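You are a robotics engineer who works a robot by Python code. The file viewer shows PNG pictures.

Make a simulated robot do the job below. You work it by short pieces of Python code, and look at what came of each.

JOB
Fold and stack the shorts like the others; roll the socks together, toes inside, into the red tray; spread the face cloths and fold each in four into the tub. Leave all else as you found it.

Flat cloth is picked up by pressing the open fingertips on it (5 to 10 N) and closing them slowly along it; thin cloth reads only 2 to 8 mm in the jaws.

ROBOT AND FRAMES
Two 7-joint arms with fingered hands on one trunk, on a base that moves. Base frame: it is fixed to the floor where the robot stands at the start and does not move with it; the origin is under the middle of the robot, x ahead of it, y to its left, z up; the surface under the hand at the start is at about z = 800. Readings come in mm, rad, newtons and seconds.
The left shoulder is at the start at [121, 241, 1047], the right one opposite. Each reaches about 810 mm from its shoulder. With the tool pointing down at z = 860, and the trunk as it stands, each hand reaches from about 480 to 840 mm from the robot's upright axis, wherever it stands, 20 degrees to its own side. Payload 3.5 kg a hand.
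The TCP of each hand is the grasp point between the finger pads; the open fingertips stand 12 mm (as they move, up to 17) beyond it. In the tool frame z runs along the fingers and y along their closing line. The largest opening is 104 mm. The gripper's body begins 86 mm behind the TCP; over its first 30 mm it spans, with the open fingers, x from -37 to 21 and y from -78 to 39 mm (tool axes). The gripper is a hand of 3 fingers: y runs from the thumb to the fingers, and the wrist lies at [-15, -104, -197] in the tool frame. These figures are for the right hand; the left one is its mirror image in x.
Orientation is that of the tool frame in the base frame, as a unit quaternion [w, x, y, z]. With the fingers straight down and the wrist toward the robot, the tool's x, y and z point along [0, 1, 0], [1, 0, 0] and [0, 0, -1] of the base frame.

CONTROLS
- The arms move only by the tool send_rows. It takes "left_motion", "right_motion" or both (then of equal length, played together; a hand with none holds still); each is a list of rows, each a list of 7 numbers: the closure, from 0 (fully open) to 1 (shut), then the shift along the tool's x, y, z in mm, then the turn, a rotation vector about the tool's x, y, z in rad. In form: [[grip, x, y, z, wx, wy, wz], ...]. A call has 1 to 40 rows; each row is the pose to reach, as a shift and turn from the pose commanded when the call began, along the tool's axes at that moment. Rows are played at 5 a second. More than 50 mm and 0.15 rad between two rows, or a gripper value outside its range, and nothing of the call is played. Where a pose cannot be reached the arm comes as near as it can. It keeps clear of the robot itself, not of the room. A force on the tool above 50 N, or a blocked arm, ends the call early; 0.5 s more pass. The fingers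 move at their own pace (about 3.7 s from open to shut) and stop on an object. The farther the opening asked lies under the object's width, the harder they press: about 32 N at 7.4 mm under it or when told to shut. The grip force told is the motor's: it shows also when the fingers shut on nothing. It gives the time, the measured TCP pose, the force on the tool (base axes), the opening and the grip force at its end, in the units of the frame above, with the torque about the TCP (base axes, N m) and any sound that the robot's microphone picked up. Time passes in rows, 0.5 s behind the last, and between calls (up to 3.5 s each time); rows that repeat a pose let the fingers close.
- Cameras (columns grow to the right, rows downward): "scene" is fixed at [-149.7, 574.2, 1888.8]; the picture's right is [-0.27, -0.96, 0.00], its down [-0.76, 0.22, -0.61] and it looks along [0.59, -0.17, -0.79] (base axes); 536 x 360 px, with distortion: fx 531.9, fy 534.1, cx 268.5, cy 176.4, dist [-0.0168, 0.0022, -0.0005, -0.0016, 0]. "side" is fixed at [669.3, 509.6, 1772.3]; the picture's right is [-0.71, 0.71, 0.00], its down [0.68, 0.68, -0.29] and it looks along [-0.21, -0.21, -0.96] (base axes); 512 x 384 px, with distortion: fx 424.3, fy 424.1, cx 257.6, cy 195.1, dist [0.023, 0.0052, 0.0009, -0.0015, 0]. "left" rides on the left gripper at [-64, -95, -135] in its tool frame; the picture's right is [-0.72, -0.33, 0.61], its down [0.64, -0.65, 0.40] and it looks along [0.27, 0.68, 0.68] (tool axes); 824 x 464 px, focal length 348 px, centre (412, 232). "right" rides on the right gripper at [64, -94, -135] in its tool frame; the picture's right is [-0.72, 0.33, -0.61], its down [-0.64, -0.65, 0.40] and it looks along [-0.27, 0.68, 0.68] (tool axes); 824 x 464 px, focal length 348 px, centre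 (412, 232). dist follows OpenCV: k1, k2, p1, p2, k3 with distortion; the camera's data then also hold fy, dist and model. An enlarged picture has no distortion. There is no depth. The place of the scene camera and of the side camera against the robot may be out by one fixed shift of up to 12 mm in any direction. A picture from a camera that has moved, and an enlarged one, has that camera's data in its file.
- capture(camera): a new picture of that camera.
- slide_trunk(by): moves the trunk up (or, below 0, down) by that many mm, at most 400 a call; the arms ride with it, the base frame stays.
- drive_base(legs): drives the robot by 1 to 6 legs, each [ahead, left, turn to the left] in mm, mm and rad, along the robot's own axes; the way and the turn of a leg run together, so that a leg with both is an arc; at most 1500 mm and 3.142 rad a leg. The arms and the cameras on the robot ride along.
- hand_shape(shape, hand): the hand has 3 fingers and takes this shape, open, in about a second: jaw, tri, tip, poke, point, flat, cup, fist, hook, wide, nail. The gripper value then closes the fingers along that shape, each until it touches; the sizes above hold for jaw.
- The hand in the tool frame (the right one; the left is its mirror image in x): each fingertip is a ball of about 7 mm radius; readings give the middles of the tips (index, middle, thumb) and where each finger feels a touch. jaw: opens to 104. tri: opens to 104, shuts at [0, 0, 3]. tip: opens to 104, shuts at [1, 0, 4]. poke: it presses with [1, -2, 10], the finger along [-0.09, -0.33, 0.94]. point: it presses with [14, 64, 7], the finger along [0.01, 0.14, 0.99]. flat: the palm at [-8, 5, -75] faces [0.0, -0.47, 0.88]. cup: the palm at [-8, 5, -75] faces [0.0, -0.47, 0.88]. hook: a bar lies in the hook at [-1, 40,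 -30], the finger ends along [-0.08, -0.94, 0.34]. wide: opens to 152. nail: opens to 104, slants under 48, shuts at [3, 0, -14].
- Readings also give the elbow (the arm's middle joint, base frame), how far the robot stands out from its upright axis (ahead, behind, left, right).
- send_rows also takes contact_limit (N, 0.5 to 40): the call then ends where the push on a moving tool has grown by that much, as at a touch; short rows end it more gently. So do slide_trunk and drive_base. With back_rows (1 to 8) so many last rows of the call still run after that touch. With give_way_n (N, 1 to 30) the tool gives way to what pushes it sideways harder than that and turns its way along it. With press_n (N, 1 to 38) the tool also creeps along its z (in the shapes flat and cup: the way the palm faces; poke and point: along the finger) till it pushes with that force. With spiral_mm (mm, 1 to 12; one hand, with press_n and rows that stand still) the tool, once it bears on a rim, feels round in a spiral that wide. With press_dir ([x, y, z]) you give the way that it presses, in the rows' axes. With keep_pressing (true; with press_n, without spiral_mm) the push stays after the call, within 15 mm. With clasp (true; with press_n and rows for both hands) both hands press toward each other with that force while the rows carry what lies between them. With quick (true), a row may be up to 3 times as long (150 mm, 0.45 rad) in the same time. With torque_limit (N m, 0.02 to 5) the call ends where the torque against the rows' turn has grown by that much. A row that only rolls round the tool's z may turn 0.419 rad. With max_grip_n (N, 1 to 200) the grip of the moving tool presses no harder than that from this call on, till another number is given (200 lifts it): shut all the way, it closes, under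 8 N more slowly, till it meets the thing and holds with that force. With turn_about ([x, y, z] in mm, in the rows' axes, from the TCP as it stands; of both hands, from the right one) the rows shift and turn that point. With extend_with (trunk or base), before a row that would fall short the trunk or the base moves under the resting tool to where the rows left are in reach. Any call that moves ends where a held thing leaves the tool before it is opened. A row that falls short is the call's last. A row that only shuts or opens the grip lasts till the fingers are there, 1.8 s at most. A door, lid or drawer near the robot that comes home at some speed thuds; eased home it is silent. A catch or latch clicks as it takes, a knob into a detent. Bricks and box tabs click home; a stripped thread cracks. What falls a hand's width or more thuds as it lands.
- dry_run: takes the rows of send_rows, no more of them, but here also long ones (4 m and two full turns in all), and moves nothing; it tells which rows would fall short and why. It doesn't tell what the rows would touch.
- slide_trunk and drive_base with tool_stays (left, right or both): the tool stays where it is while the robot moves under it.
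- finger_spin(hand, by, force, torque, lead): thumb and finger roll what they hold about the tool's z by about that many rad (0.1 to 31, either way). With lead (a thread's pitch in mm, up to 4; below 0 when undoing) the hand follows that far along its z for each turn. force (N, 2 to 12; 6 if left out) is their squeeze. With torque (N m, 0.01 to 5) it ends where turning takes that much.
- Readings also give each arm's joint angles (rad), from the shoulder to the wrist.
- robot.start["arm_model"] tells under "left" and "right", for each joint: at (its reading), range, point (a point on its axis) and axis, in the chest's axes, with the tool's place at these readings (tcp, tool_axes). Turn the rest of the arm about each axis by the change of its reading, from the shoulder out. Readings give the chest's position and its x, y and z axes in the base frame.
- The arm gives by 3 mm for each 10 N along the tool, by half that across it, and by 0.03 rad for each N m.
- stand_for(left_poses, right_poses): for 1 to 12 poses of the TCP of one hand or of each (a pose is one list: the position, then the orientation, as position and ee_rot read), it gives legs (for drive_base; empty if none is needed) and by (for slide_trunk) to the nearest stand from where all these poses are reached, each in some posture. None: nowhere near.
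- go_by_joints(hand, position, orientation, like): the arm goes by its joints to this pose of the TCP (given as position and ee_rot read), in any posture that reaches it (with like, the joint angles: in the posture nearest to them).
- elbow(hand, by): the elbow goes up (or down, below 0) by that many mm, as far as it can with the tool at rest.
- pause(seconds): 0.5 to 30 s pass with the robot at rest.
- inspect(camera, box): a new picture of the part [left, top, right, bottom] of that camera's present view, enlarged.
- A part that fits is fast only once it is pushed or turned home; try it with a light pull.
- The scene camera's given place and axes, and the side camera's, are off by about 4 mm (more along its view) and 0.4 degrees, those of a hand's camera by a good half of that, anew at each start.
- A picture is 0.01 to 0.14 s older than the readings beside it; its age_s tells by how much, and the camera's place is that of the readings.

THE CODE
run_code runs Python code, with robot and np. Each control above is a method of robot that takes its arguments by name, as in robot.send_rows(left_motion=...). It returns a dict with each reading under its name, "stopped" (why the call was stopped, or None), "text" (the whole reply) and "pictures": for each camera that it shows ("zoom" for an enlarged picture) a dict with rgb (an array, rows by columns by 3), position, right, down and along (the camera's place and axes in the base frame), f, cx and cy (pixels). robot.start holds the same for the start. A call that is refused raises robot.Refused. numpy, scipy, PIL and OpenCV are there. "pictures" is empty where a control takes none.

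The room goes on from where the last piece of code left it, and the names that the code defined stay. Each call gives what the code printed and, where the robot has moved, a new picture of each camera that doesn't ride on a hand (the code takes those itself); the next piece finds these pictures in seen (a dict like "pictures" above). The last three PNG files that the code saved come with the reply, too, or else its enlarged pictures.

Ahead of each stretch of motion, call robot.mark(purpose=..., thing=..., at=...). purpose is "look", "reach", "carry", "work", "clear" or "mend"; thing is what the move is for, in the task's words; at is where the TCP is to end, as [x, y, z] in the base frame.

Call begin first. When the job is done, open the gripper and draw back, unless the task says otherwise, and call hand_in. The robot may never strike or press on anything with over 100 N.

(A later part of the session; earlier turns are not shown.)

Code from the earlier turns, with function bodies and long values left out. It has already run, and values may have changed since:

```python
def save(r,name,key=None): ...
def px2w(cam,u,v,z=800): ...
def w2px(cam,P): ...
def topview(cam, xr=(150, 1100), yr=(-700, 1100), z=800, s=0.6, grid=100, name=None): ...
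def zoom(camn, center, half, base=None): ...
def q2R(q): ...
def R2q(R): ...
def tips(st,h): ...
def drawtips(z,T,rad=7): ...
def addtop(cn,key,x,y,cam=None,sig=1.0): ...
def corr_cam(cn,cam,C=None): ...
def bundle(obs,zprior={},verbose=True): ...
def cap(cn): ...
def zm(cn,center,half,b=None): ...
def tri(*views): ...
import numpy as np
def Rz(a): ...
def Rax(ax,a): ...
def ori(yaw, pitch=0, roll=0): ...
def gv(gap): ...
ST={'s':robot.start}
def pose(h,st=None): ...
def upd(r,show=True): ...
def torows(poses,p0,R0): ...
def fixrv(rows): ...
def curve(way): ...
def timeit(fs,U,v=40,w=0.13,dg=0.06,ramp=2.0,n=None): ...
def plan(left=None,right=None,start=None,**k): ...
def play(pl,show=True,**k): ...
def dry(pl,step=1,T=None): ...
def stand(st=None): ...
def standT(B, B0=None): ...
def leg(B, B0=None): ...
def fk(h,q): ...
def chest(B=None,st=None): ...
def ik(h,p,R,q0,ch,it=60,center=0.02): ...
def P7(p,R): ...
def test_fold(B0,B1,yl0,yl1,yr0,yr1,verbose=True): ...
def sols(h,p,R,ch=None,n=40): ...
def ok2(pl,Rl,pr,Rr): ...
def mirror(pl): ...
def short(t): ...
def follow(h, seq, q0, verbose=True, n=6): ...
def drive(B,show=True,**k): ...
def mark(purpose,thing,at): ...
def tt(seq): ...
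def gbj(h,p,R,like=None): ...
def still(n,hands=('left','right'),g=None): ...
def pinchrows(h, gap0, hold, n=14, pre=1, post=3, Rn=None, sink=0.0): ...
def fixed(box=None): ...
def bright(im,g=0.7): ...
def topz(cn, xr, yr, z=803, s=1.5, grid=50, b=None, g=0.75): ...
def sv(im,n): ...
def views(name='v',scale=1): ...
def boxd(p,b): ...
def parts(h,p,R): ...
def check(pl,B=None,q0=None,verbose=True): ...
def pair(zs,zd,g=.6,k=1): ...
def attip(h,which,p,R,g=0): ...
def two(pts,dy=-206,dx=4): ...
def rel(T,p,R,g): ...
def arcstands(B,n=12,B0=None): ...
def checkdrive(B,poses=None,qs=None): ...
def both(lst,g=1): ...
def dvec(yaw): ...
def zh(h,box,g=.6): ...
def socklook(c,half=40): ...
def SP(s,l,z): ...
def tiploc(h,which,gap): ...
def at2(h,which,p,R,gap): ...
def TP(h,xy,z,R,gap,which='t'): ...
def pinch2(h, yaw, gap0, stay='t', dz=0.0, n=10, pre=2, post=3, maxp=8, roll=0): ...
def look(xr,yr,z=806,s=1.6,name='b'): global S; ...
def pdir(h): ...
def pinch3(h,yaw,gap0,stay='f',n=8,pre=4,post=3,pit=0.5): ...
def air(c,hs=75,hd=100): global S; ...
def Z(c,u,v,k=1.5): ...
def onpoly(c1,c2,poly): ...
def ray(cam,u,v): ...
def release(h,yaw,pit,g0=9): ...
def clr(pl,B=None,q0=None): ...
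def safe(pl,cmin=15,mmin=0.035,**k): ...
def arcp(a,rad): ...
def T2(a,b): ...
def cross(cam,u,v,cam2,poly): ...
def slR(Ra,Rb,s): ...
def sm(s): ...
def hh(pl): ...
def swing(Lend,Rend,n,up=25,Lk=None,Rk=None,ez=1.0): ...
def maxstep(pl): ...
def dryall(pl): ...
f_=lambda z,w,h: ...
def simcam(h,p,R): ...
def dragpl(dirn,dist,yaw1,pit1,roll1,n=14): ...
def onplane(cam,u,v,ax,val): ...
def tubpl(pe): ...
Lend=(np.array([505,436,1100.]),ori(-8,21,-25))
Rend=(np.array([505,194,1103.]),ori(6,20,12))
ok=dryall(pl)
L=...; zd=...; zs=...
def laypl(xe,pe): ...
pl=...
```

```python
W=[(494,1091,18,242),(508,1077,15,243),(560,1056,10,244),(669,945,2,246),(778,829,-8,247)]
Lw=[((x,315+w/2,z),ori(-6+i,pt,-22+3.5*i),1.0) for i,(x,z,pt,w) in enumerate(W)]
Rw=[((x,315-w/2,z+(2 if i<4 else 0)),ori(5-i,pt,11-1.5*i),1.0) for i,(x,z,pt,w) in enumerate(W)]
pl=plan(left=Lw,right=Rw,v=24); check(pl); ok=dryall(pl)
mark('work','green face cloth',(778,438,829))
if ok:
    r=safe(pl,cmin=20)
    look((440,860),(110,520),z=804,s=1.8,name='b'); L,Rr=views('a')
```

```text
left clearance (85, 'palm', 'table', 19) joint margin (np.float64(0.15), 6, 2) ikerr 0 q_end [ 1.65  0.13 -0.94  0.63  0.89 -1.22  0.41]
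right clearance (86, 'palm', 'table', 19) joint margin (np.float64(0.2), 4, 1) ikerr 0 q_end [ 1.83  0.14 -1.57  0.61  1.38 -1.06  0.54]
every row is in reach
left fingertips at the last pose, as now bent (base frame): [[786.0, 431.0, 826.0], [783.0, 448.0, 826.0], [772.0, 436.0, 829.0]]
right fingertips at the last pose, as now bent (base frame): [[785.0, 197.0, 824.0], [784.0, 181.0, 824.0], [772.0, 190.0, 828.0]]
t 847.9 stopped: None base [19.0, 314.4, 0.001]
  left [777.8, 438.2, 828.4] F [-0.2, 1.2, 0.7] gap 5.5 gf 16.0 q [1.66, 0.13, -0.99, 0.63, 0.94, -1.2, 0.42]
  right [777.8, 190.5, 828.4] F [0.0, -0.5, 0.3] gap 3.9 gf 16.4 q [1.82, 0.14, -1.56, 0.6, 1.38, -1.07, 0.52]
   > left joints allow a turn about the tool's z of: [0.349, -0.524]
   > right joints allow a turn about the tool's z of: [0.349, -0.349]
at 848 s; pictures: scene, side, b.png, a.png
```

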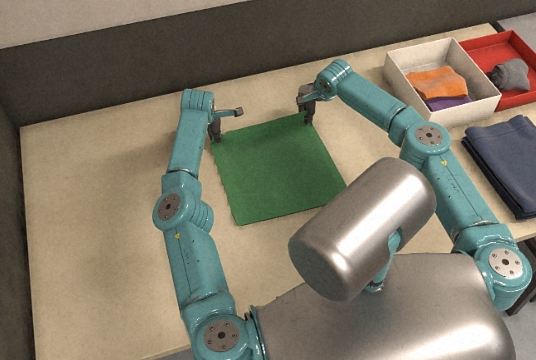

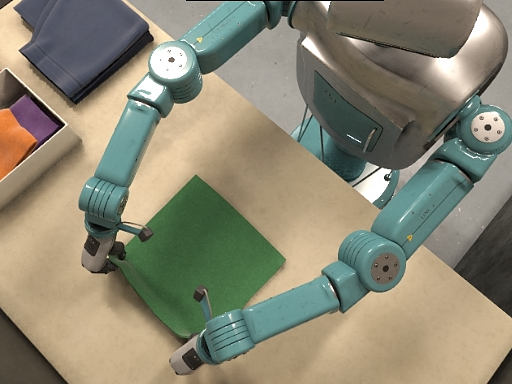

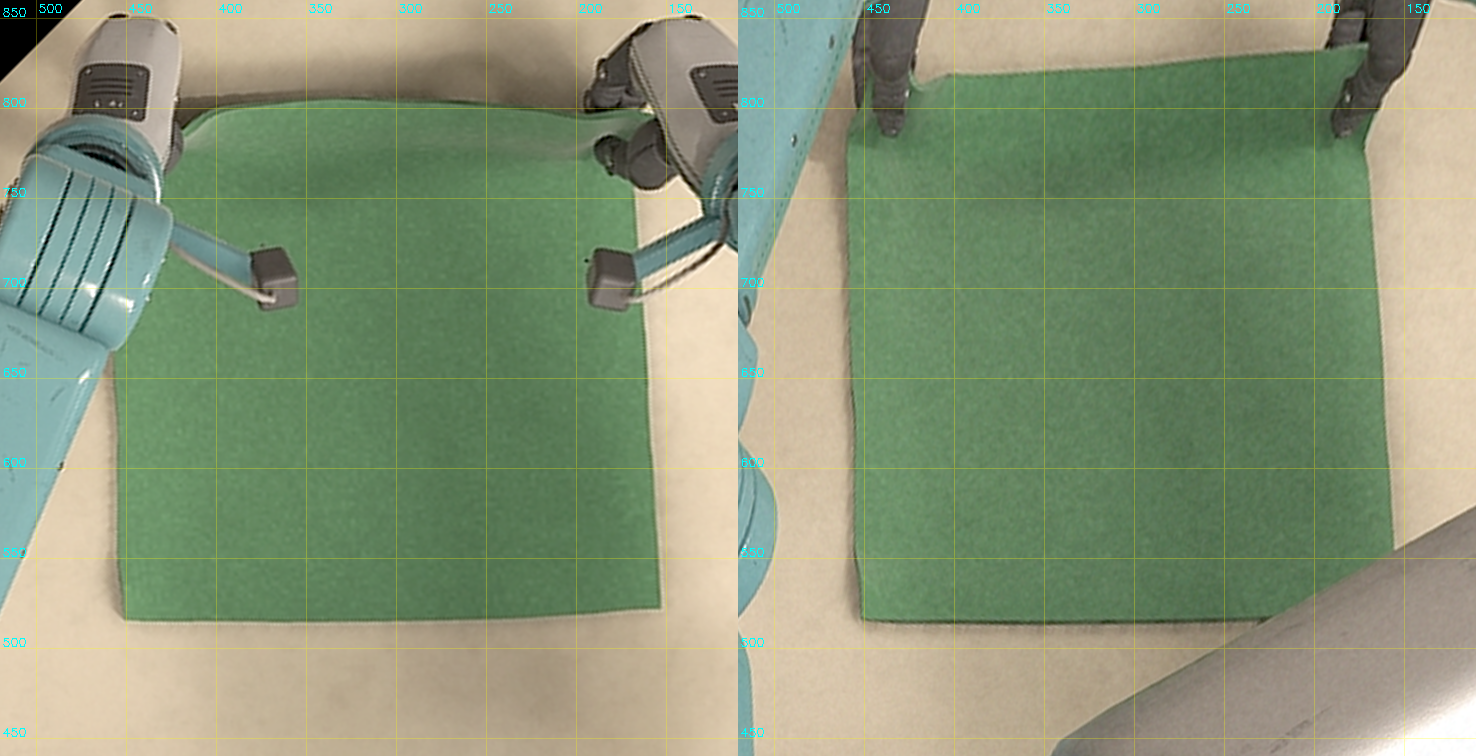

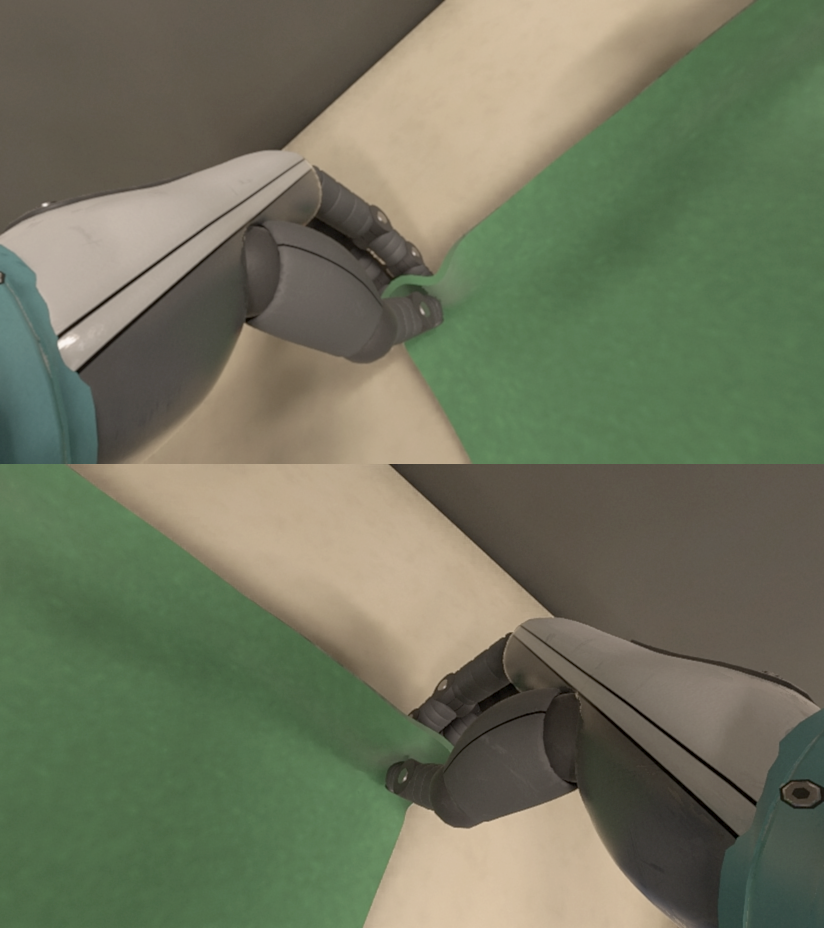

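```python
WL=[(768,438,866,-2),(690,435,904,10),(610,432,873,21),(543,429.5,823,28)]
WR=[(768,190,866,-2),(693,186,904,10),(616,182,873,21),(552,179,823,28)]
pl=plan(left=[((x,y,z),ori(-2,pt,-8),1.0) for x,y,z,pt in WL],right=[((x,y,z),ori(-1,pt,5),1.0) for x,y,z,pt in WR],v=22); check(pl); ok=dryall(pl); print(len(pl['left']))
mark('work','green face cloth',(543,429,823))
if ok:
    r=safe(pl,cmin=15)
    look((440,760),(110,520),z=808,s=1.8,name='b'); L,Rr=views('a'); print(ST['s']['left_elbow'],ST['s']['right_elbow'])
```

```text
left clearance (32, 'elbow', 'table', 15) joint margin (np.float64(0.09), 4, 15) ikerr 0 q_end [ 1.05  0.8  -1.2   2.42 -0.05 -1.43  1.38]
right clearance (61, 'palm', 'table', 15) joint margin (np.float64(0.11), 4, 15) ikerr 0 q_end [ 1.74  0.77 -1.9   2.4   0.07 -1.53  1.87]
every row is in reach
left fingertips at the last pose, as now bent (base frame): [[552.0, 422.0, 825.0], [549.0, 439.0, 823.0], [539.0, 427.0, 819.0]]
right fingertips at the last pose, as now bent (base frame): [[561.0, 186.0, 823.0], [560.0, 170.0, 823.0], [548.0, 180.0, 818.0]]
16
t 851.8 stopped: None base [19.1, 314.4, 0.001]
  left [543.4, 429.3, 823.5] F [-0.6, 1.4, -0.4] gap 5.3 gf 16.1 q [1.09, 0.8, -1.23, 2.42, -0.04, -1.43, 1.4]
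  right [551.2, 180.2, 822.8] F [1.2, 0.9, -2.0] gap 3.9 gf 16.4 q [1.74, 0.76, -1.91, 2.4, 0.07, -1.54, 1.87]
   > left joints allow a turn about the tool's z of: [1.396, -0.698]
   > right joints allow a turn about the tool's z of: [1.047, -1.396]
[310.0, 749.0, 900.0] [373.0, -119.0, 1015.0]
at 852 s; pictures: scene, side, b.png, a.png
```

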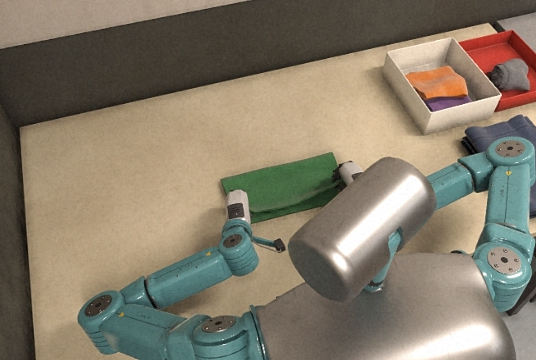

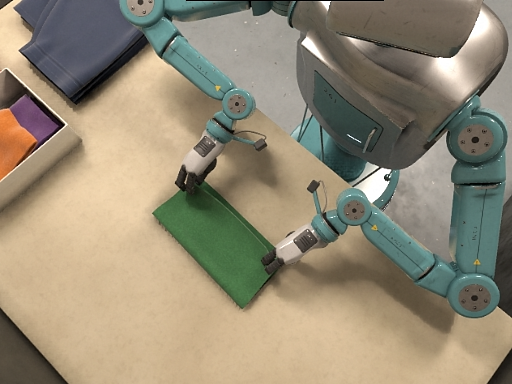

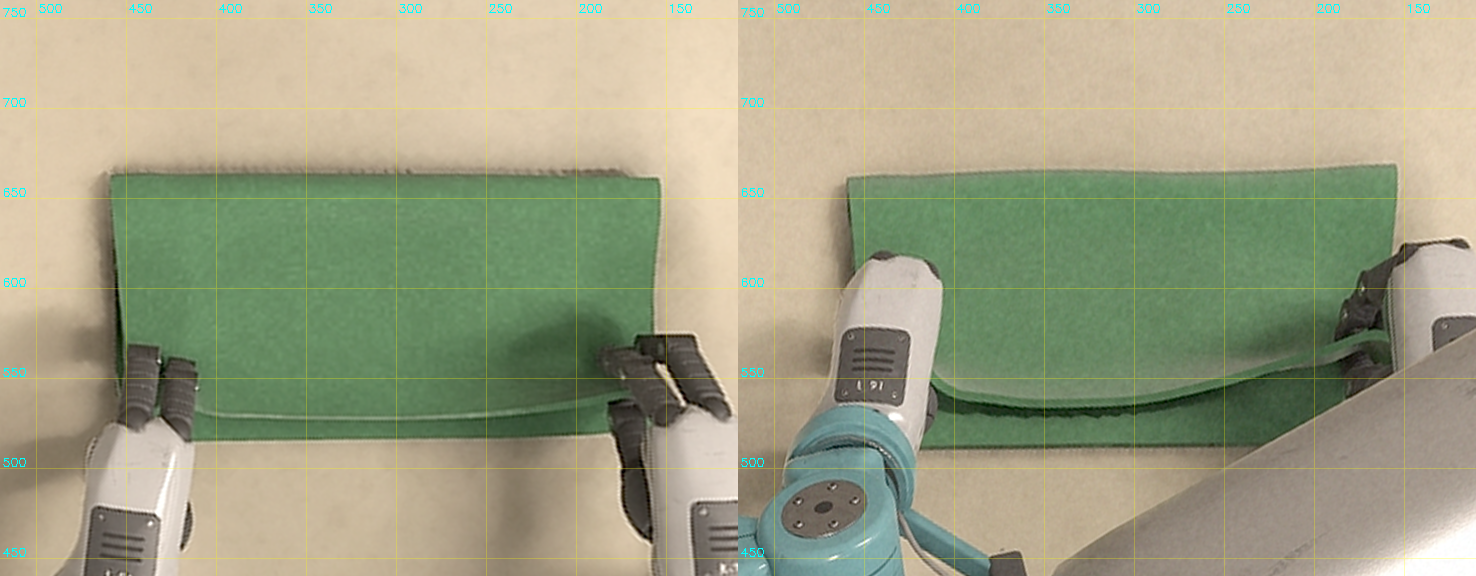

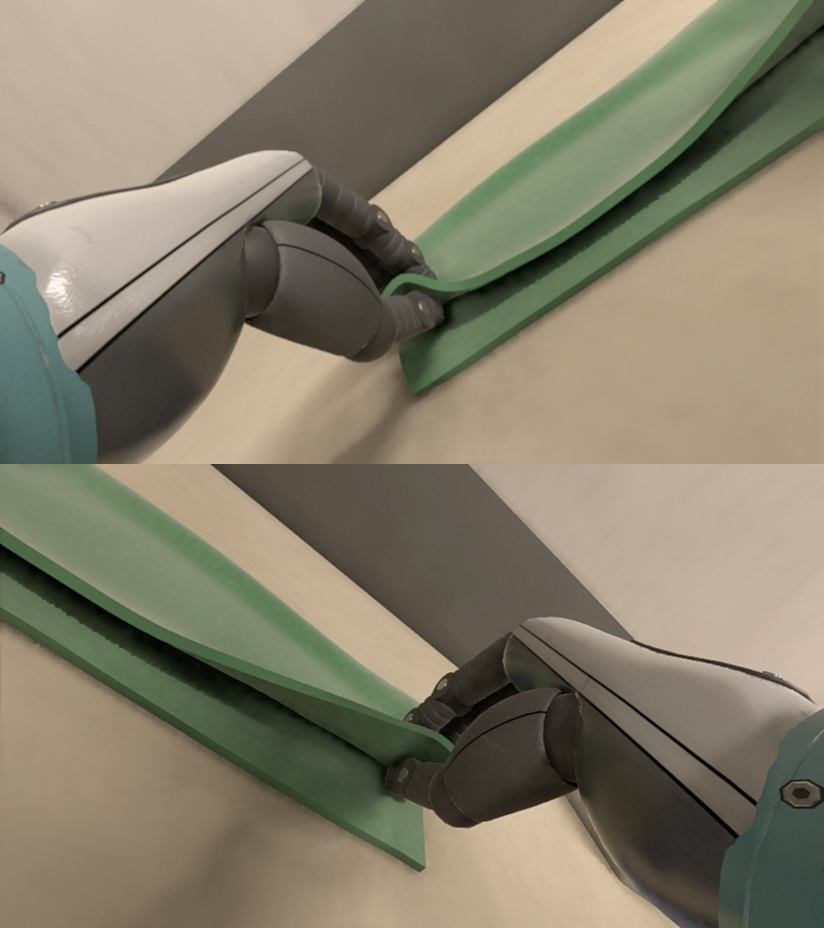

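```python
def relrows(h,yaw,roll):
    T=tips(ST['s'],h); f=T[:2].mean(0); out=[]
    for dx,dz,pt,g_,ge in [(-4,0,27,0,5),(-7,0,26,12,7),(-7,0.5,24,18,14),(-7,1,21,24,20),(-7,2,18,30,26),(-7,3,16,36,32),(-8,4,14,42,38),(-10,6,13,47,43),(-14,14,12,50,47),(-15,32,11,52,51)]:
        R=ori(yaw,pt,roll); out.append((f+[dx,0,dz]-R@tiploc(h,'f',ge),R,gv(g_)))
    return out
a=relrows('left',-2,-8); b=relrows('right',-1,5)
Rp=ori(88.5,0.5); cen=np.array([590,306.])
pl2=plan(left=[((528,450,905),ori(-4,10,-5),gv(54)),((570,590,990),ori(-12,12),gv(56))],right=[((545,205,885),ori(15,6,3),gv(50)),((582,285,872),ori(72,1),gv(50)),((590,306,848),Rp,gv(53))],start={'left':a[-1],'right':b[-1]},v=26)
pl={'left':a+pl2['left'],'right':b+pl2['right']}
check(pl); print(hh(pl),len(pl['left'])); ok=dryall(pl)
mark('clear','green face cloth',(590,306,848))
if ok:
    r=safe(pl,cmin=15)
    look((440,760),(110,520),z=809,s=1.8,name='b'); L,Rr=views('a'); print(ST['s']['left_elbow'],ST['s']['right_elbow'])
```

```text
left clearance (38, 'elbow', 'table', 0) joint margin (np.float64(0.03), 4, 9) ikerr 1 q_end [ 1.46  1.14 -0.69  2.15  1.17 -1.43  0.66]
right clearance (61, 'palm', 'table', 0) joint margin (np.float64(0.05), 4, 9) ikerr 0 q_end [ 1.83  0.4  -1.56  1.4   1.93 -1.02 -0.65]
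(98, 'cam', 'cam', 0) 28
every row is in reach
left fingertips at the last pose, as now bent (base frame): [[578.0, 580.0, 988.0], [577.0, 598.0, 989.0], [564.0, 588.0, 988.0]]
right fingertips at the last pose, as now bent (base frame): [[584.0, 314.0, 844.0], [601.0, 313.0, 845.0], [590.0, 300.0, 847.0]]
left clearance (38, 'elbow', 'table', 0) joint margin (np.float64(0.03), 4, 9) ikerr 1 q_end [ 1.46  1.14 -0.69  2.15  1.17 -1.43  0.66]
right clearance (61, 'palm', 'table', 0) joint margin (np.float64(0.05), 4, 9) ikerr 0 q_end [ 1.83  0.4  -1.56  1.4   1.93 -1.02 -0.65]
Traceback (most recent call last):
  File "code319", line 13, in <module>
    r=safe(pl,cmin=15)
  File "code139", line 15, in safe
    check(pl); raise RuntimeError('path not clear: nothing moved')
               ^^^^^^^^^^^^^^^^^^^^^^^^^^^^^^^^^^^^^^^^^^^^^^^^^^^
RuntimeError: path not clear: nothing moved
at 852 s; pictures: scene, side
```

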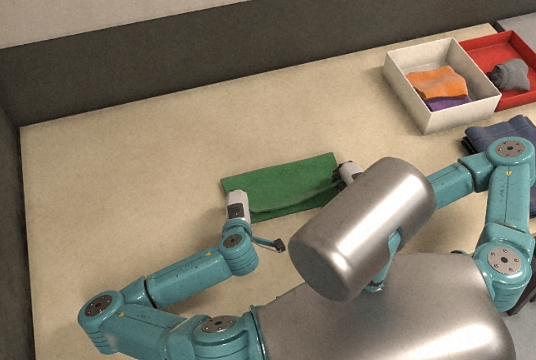

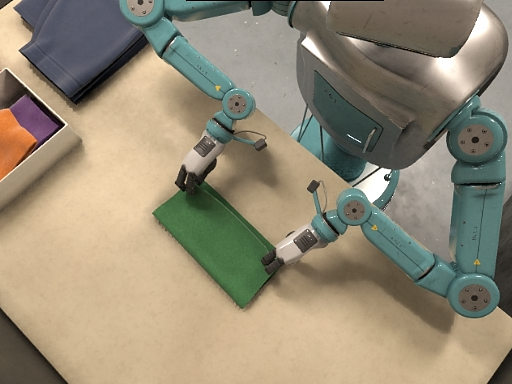

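```python
def relrows(h,yaw,roll):
    T=tips(ST['s'],h); f=T[:2].mean(0); out=[]
    for dx,dz,pt,g_,ge in [(-4,0,27,0,5),(-7,0,25,12,7),(-7,0.5,23,18,14),(-7,1,20,24,20),(-7,1,17,30,26),(-7,2,14,36,32),(-7,2,12,42,38),(-7,3,10,47,43),(-8,11,8,50,47),(-7,30,6,52,51)]:
        R=ori(yaw,pt,roll); out.append((f+[dx,0,dz]-R@tiploc(h,'f',ge),R,gv(g_)))
    return out
a=relrows('left',-2,-8); b=relrows('right',-1,5)
pl2=plan(left=[((535,452,905),ori(-4,7,-5),gv(54)),((570,590,990),ori(-12,12),gv(56))],right=[((548,205,885),ori(15,4,3),gv(50)),((582,285,872),ori(72,1),gv(50)),((590,306,848),Rp,gv(53))],start={'left':a[-1],'right':b[-1]},v=26)
pl={'left':a+pl2['left'],'right':b+pl2['right']}
check(pl); ok=dryall(pl)
if ok:
    r=safe(pl,cmin=15)
    look((440,760),(110,520),z=809,s=1.8,name='b'); L,Rr=views('a'); print(ST['s']['left_elbow'],ST['s']['right_elbow'])
```

```text
left clearance (38, 'elbow', 'table', 0) joint margin (np.float64(0.07), 4, 1) ikerr 0 q_end [ 1.46  1.14 -0.69  2.15  1.17 -1.43  0.66]
right clearance (61, 'palm', 'table', 0) joint margin (np.float64(0.09), 4, 1) ikerr 0 q_end [ 1.82  0.4  -1.54  1.4   1.91 -1.03 -0.65]
every row is in reach
left fingertips at the last pose, as now bent (base frame): [[578.0, 580.0, 988.0], [577.0, 598.0, 989.0], [564.0, 588.0, 988.0]]
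right fingertips at the last pose, as now bent (base frame): [[584.0, 314.0, 844.0], [601.0, 313.0, 845.0], [590.0, 300.0, 847.0]]
t 857.4 stopped: None base [19.1, 314.4, 0.001]
  left [569.2, 589.5, 989.9] F [-0.5, 1.1, -0.4] gap 54.7 gf 0.1 q [1.46, 1.14, -0.68, 2.16, 1.17, -1.43, 0.66]
  right [589.6, 306.1, 848.1] F [0.2, -0.3, -0.2] gap 52.2 gf 0.1 q [1.81, 0.4, -1.52, 1.4, 1.9, -1.04, -0.64]
   > left joints allow a turn about the tool's z of: [3.491, -2.618]
   > right joints allow a turn about the tool's z of: [3.316, -1.047]
[277.0, 818.0, 1017.0] [428.0, -20.0, 1039.0]
at 857 s; pictures: scene, side, b.png, a.png
```

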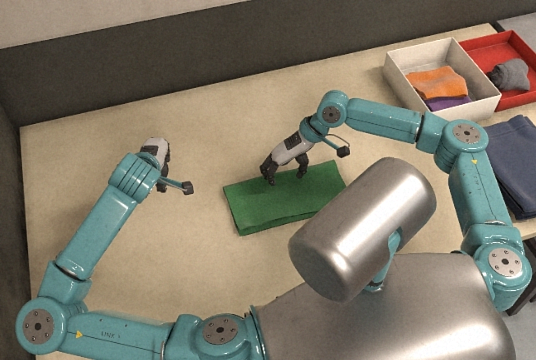

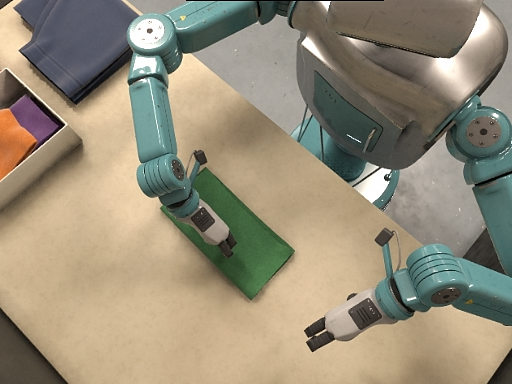

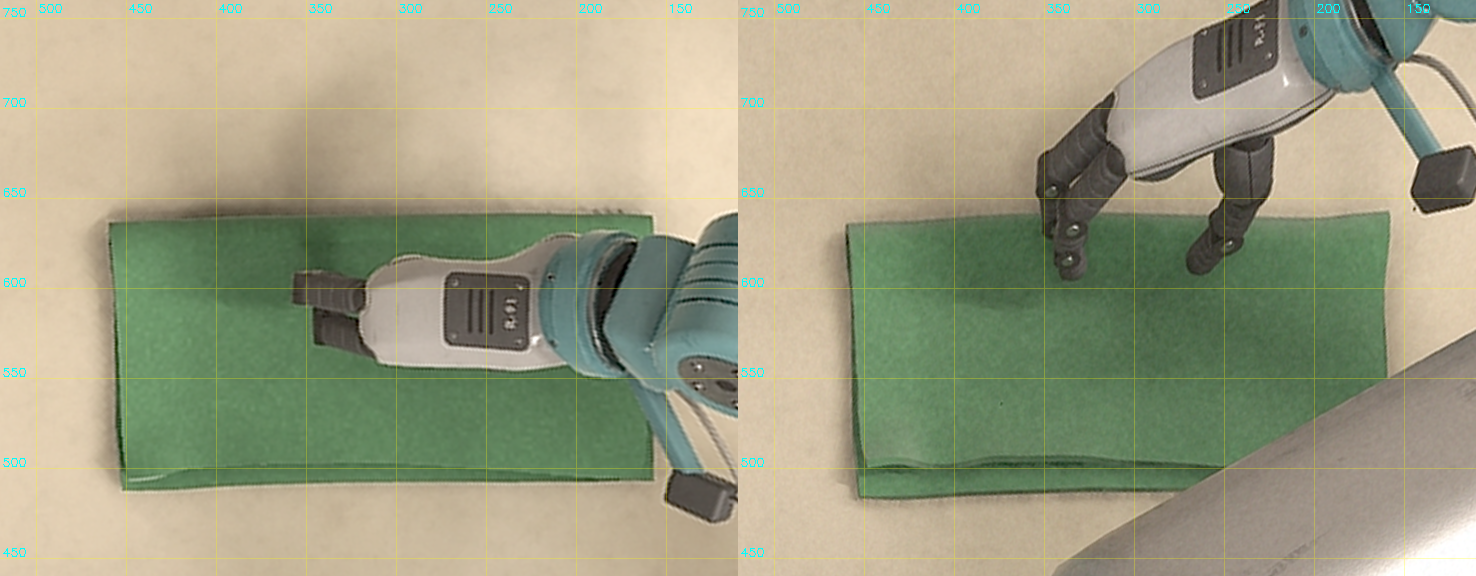

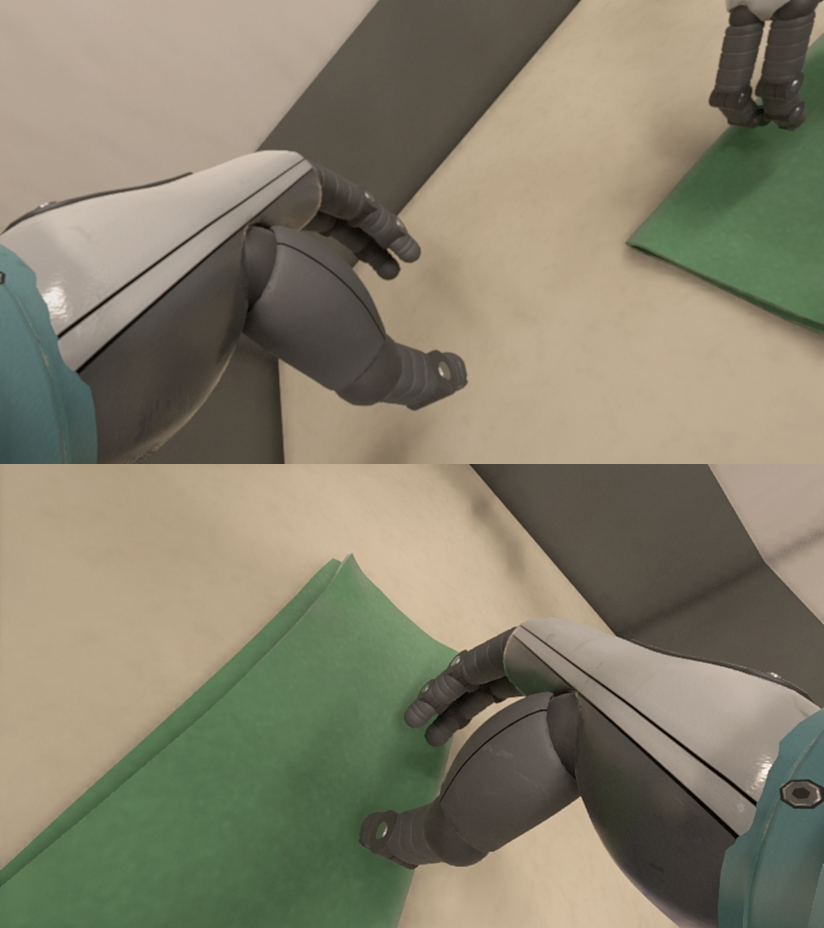

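```python
g=gv(56); Rp=ori(89.5,0.5)
pl=plan(right=[((572,307,836),Rp,g),((567,307.5,819),Rp,g)],v=14); check(pl)
mark('reach','green face cloth',(567,307.5,817))
r=safe(pl,show=False)
rows=pinch3('right',89.5,56,stay='c',n=11,pre=4,post=4)
mark('work','green face cloth',(567,307.5,817))
r=safe({'right':rows},press_n=7,press_dir=pdir('right'),max_grip_n=18)
print(tips(ST['s'],'right').round())
look((440,720),(130,490),z=809,s=2,name='b'); z2=zh('right',[180,120,620,440]); zs=zm('scene',[567,307,825],55)
sv(np.hstack([bright(z2['rgb'],.55),f_(zs,696,464)]),'a.png')
```

```text
right clearance (76, 'palm', 'table', 4) joint margin (np.float64(0.81), 2, 0) ikerr 0 q_end [ 1.76  0.43 -1.56  1.5   1.85 -0.97 -0.6 ]
t 864.4 stopped: None base [19.1, 314.4, 0.001]
  left [568.7, 589.4, 989.9] F [-0.5, 1.1, -0.1] gap 54.7 gf 0.1 q [1.46, 1.14, -0.68, 2.16, 1.17, -1.44, 0.66]
  right [567.9, 308.0, 816.4] F [0.4, 0.6, 7.2] gap 15.2 gf 18.0 q [1.76, 0.43, -1.57, 1.5, 1.85, -0.96, -0.6]
   > right joints allow a turn about the tool's z of: [3.665, -1.396]
[[563. 323. 812.]
 [579. 323. 813.]
 [566. 299. 814.]]
at 864 s; pictures: scene, side, b.png, a.png
```

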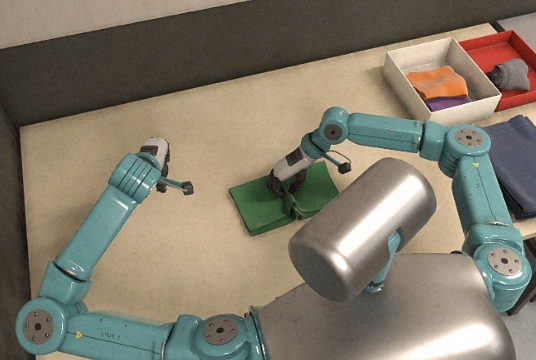

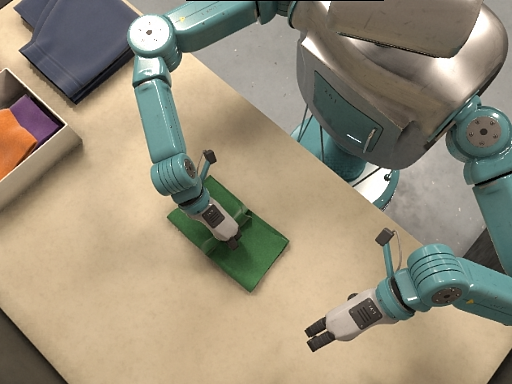

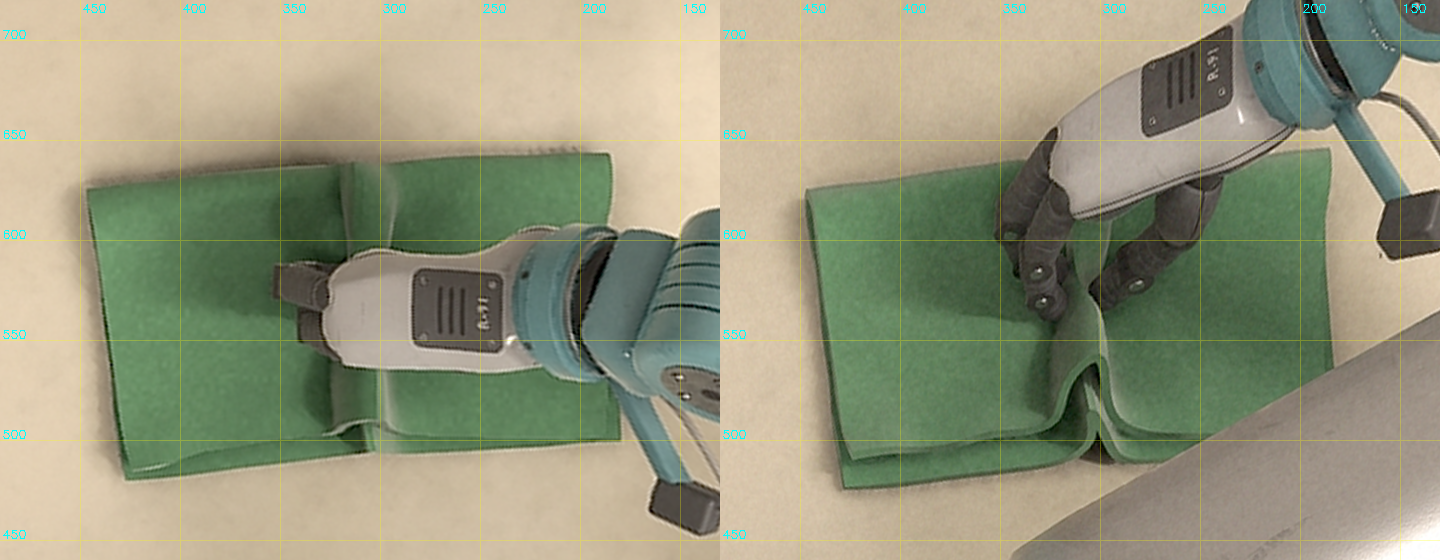

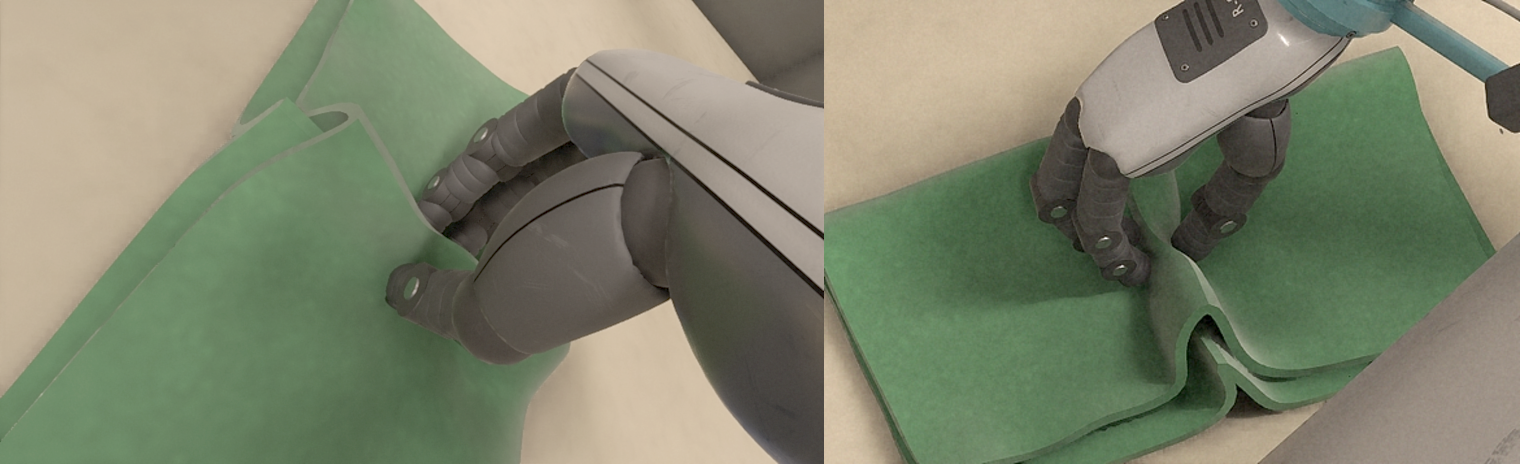

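```python
p0,R0=pose('right'); p0=np.array(ST['s']['right_position'])
zs_=[5,13,25,42,62,85,108,130,150,168,180]
pl={'right':[(p0+[0,0,dz],R0,1.0) for dz in zs_]}; check(pl)
mark('work','green face cloth',p0+[0,0,180])
r=safe(pl)
L,Rr,zs,zd=air(np.array([568,307,930.]),60,80)
```

```text
right clearance (78, 'palm', 'table', 0) joint margin (np.float64(0.75), 6, 10) ikerr 0 q_end [ 2.06  0.39 -1.42  1.39  2.05 -1.25 -0.52]
t 867.0 stopped: None base [19.1, 314.4, 0.001]
  left [569.1, 589.3, 989.8] F [-0.2, 0.8, -0.3] gap 54.7 gf 0.1 q [1.46, 1.14, -0.69, 2.16, 1.17, -1.43, 0.66]
  right [567.9, 308.4, 993.1] F [0.7, -0.4, -0.7] gap 11.3 gf 17.8 q [2.05, 0.38, -1.4, 1.39, 2.03, -1.26, -0.52]
   > right joints allow a turn about the tool's z of: [3.142, -1.047]
at 869 s; pictures: scene, side, a.png, b.png
```

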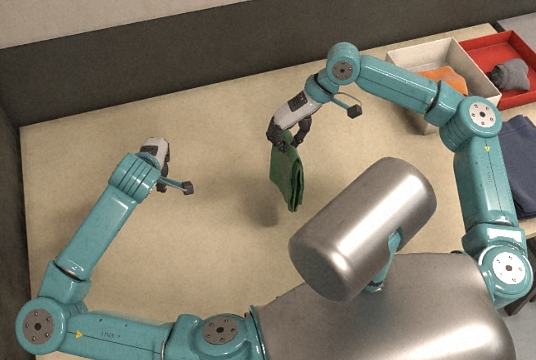

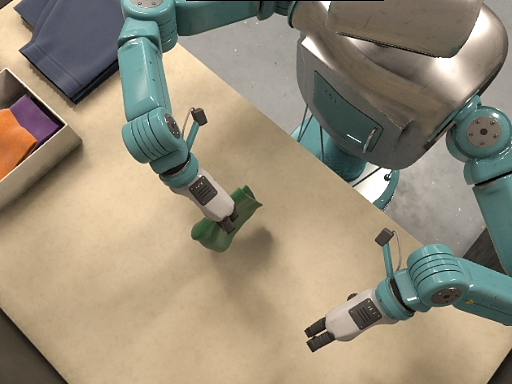

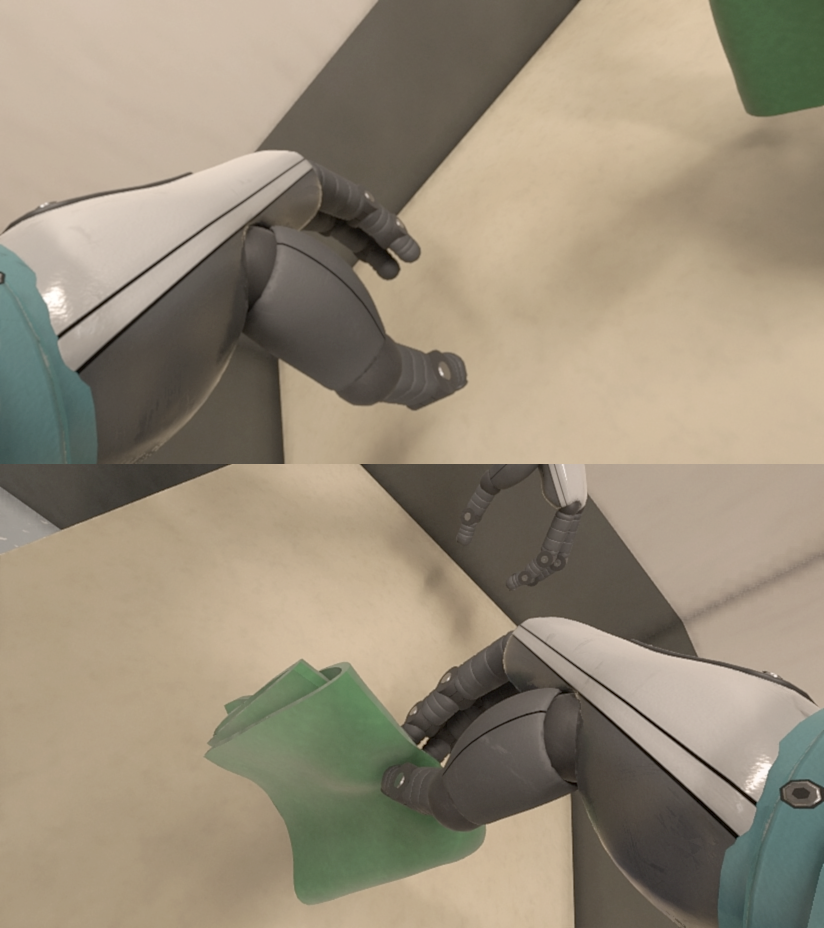

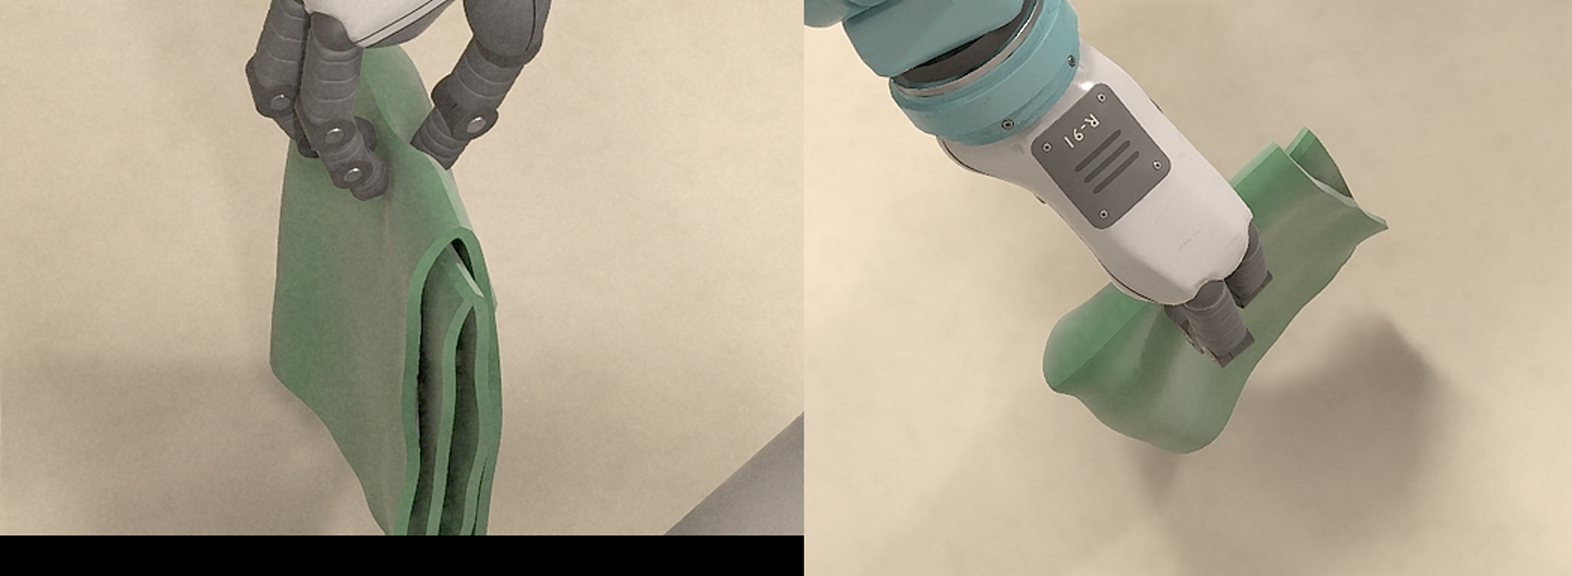

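```python
BT3=(44,-40,17)
R_,t_=standT(BT3,stand()); pT=R_@np.array([745,-211,1050.])+t_; RT=R_@ori(2.8,-10); print(pT)
p0,R0=pose('right')
pl=plan(right=[((p0+pT)/2+[10,0,10],ori(40,-3),1.0),(pT,RT,1.0)],v=22); check(pl); ok=dryall(pl); print(len(pl['right']))
mark('carry','green face cloth',(745,-211,1050))
if ok:
    r=safe(pl)
    checkdrive(BT3)
    Rr=cap('right'); sv(bright(Rr['rgb']),'a.png')
```

```text
[ 639.84224285  -53.46012007 1050.        ]
right clearance (219, 'palm', 'tub', 18) joint margin (np.float64(0.46), 6, 19) ikerr 0 q_end [ 2.4   0.87 -1.73  1.31  1.55 -1.55  0.66]
every row is in reach
right fingertips at the last pose, as now bent (base frame): [[656.0, -51.0, 1043.0], [652.0, -67.0, 1044.0], [633.0, -50.0, 1049.0]]
20
t 873.3 stopped: None base [19.1, 314.3, 0.001]
  left [569.2, 589.2, 989.6] F [-0.6, 1.1, -0.4] gap 54.7 gf 0.0 q [1.46, 1.14, -0.68, 2.16, 1.17, -1.44, 0.66]
  right [641.9, -53.4, 1048.8] F [0.4, -0.3, -0.6] gap 8.5 gf 17.8 q [2.42, 0.87, -1.76, 1.31, 1.57, -1.53, 0.66]
   > right joints allow a turn about the tool's z of: [1.396, -1.222]
drive clearance (70, 'left', 'elbow', 'leftwall') base x max (edge-corrected) 42
at 874 s; pictures: scene, side, a.png
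```

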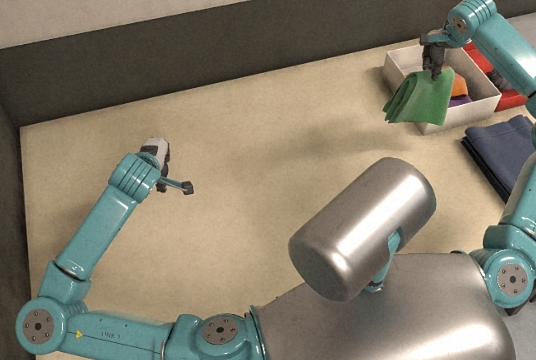

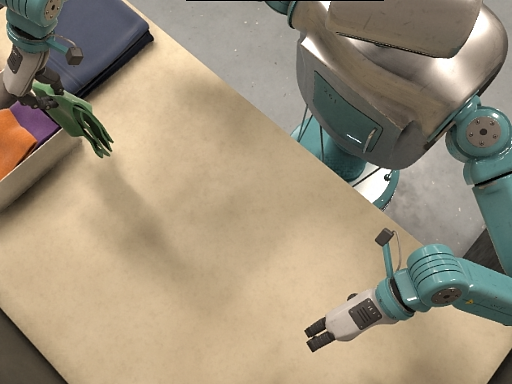

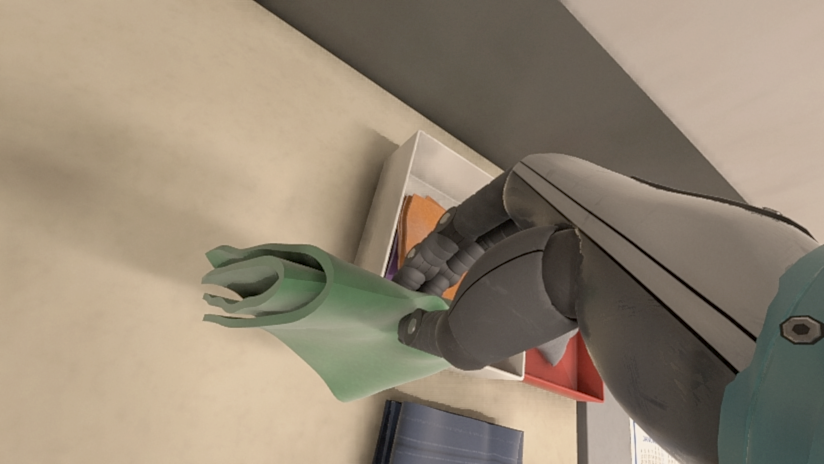

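```python
S={'scene':robot.capture(camera='scene')['pictures']['scene'],'side':robot.capture(camera='side')['pictures']['side']}
z2=zh('right',[180,210,500,420]); zs=zm('scene',[640,-40,980],45); zd=zm('side',[640,-40,980],55)
sv(bright(z2['rgb'],.55),'a.png'); sv(pair(zs,zd,k=1.5),'b.png')
```

```text
at 875 s; pictures: a.png, b.png
```

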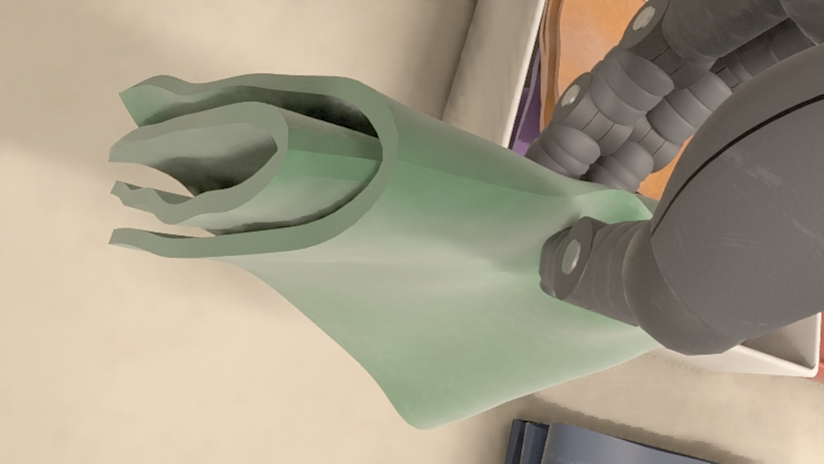

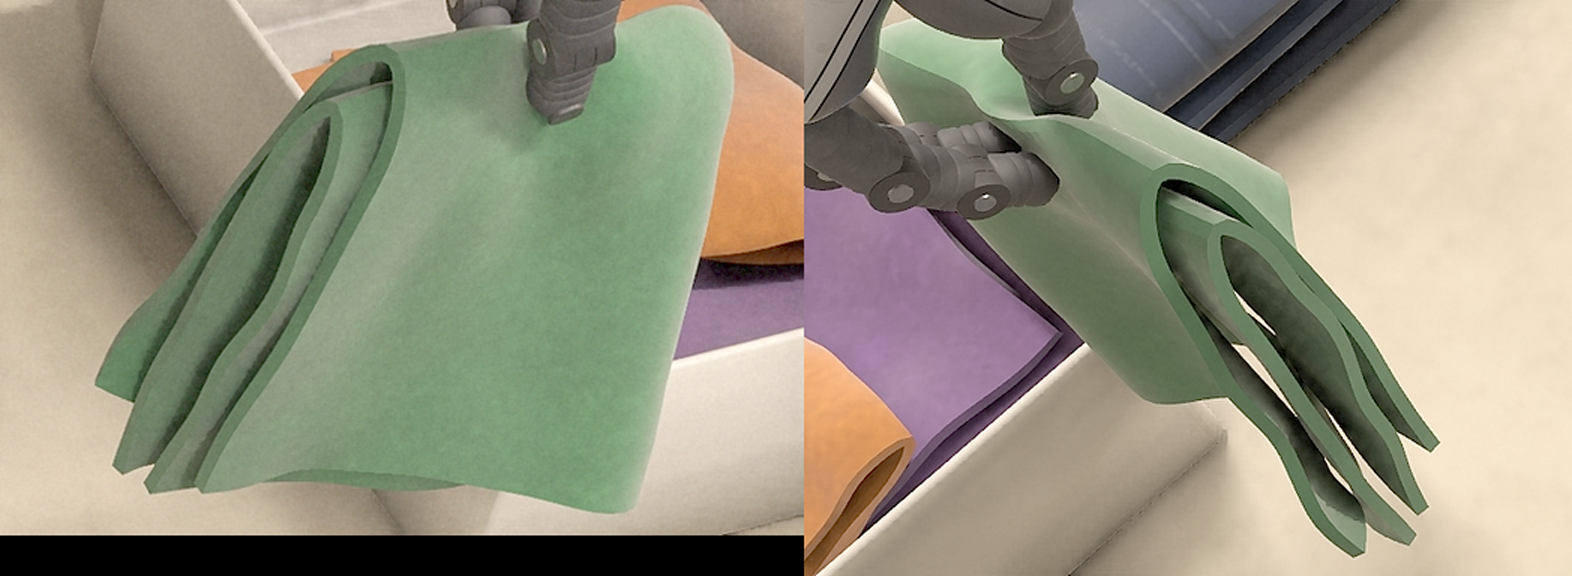

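```python
p0,R0=pose('right'); Rb=Rz(-14.2) if True else None
def rel(p): 
    d=np.array(p)-p0; c,s=np.cos(np.radians(14.2)),np.sin(np.radians(14.2)); return np.array([c*d[0]-s*d[1],s*d[0]+c*d[1],d[2]]).round()
for nm,v in [('BL thumb side',[Z(zs,203,490),Z(zd,1436,447),(z2,111,238)]),('BL finger side',[Z(zs,97,386),Z(zd,1360,553),(z2,121,94)]),('TL outer',[Z(zs,385,46),Z(zd,1165,168),(z2,397,135)]),('TL inner',[Z(zs,330,108),Z(zd,1218,225),(z2,287,135)]),('BR',[Z(zs,625,510),(z2,415,427)]),('TR',[Z(zs,685,8),Z(zd,895,25)])]:
    p,e=tri(*v); print(nm,p,rel(p),e)
mark('carry','green face cloth',(745,-211,1050))
r=drive(BT3)
L,Rr,zs,zd=air(np.array([760,-211,950.]),70,100)
```

```text
BL thumb side [617.2  22.4 932.9] [ -43.   67. -116.] [0.4, 0.5, 0.3]
BL finger side [655.4  39.  941.6] [ -10.   93. -107.] [0.2, 0.6, 0.6]
TL outer [ 627.2   -2.9 1082.4] [-27.  45.  34.] [1.2, 2.3, 3.1]
TL inner [ 626.1    9.1 1065.2] [-31.  57.  16.] [1.1, 1.4, 1.7]
BR [590.9 -97.3 916.8] [ -39.  -55. -132.] [1.7, 1.7]
TR [ 648.9 -109.1 1052.1] [ 20. -52.   3.] [1.7, 1.7]
t 877.1 stopped: None base [41.8, -33.8, 0.285]
  left [491.3, 384.8, 989.5] F [-0.9, 1.4, -0.1] gap 54.7 gf 0.0 q [1.46, 1.14, -0.68, 2.16, 1.17, -1.43, 0.66]
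  right [739.1, -213.1, 1049.0] F [0.4, -0.3, -0.5] gap 8.5 gf 17.6 q [2.42, 0.87, -1.76, 1.31, 1.56, -1.53, 0.66]
at 879 s; pictures: scene, side, a.png, b.png
```

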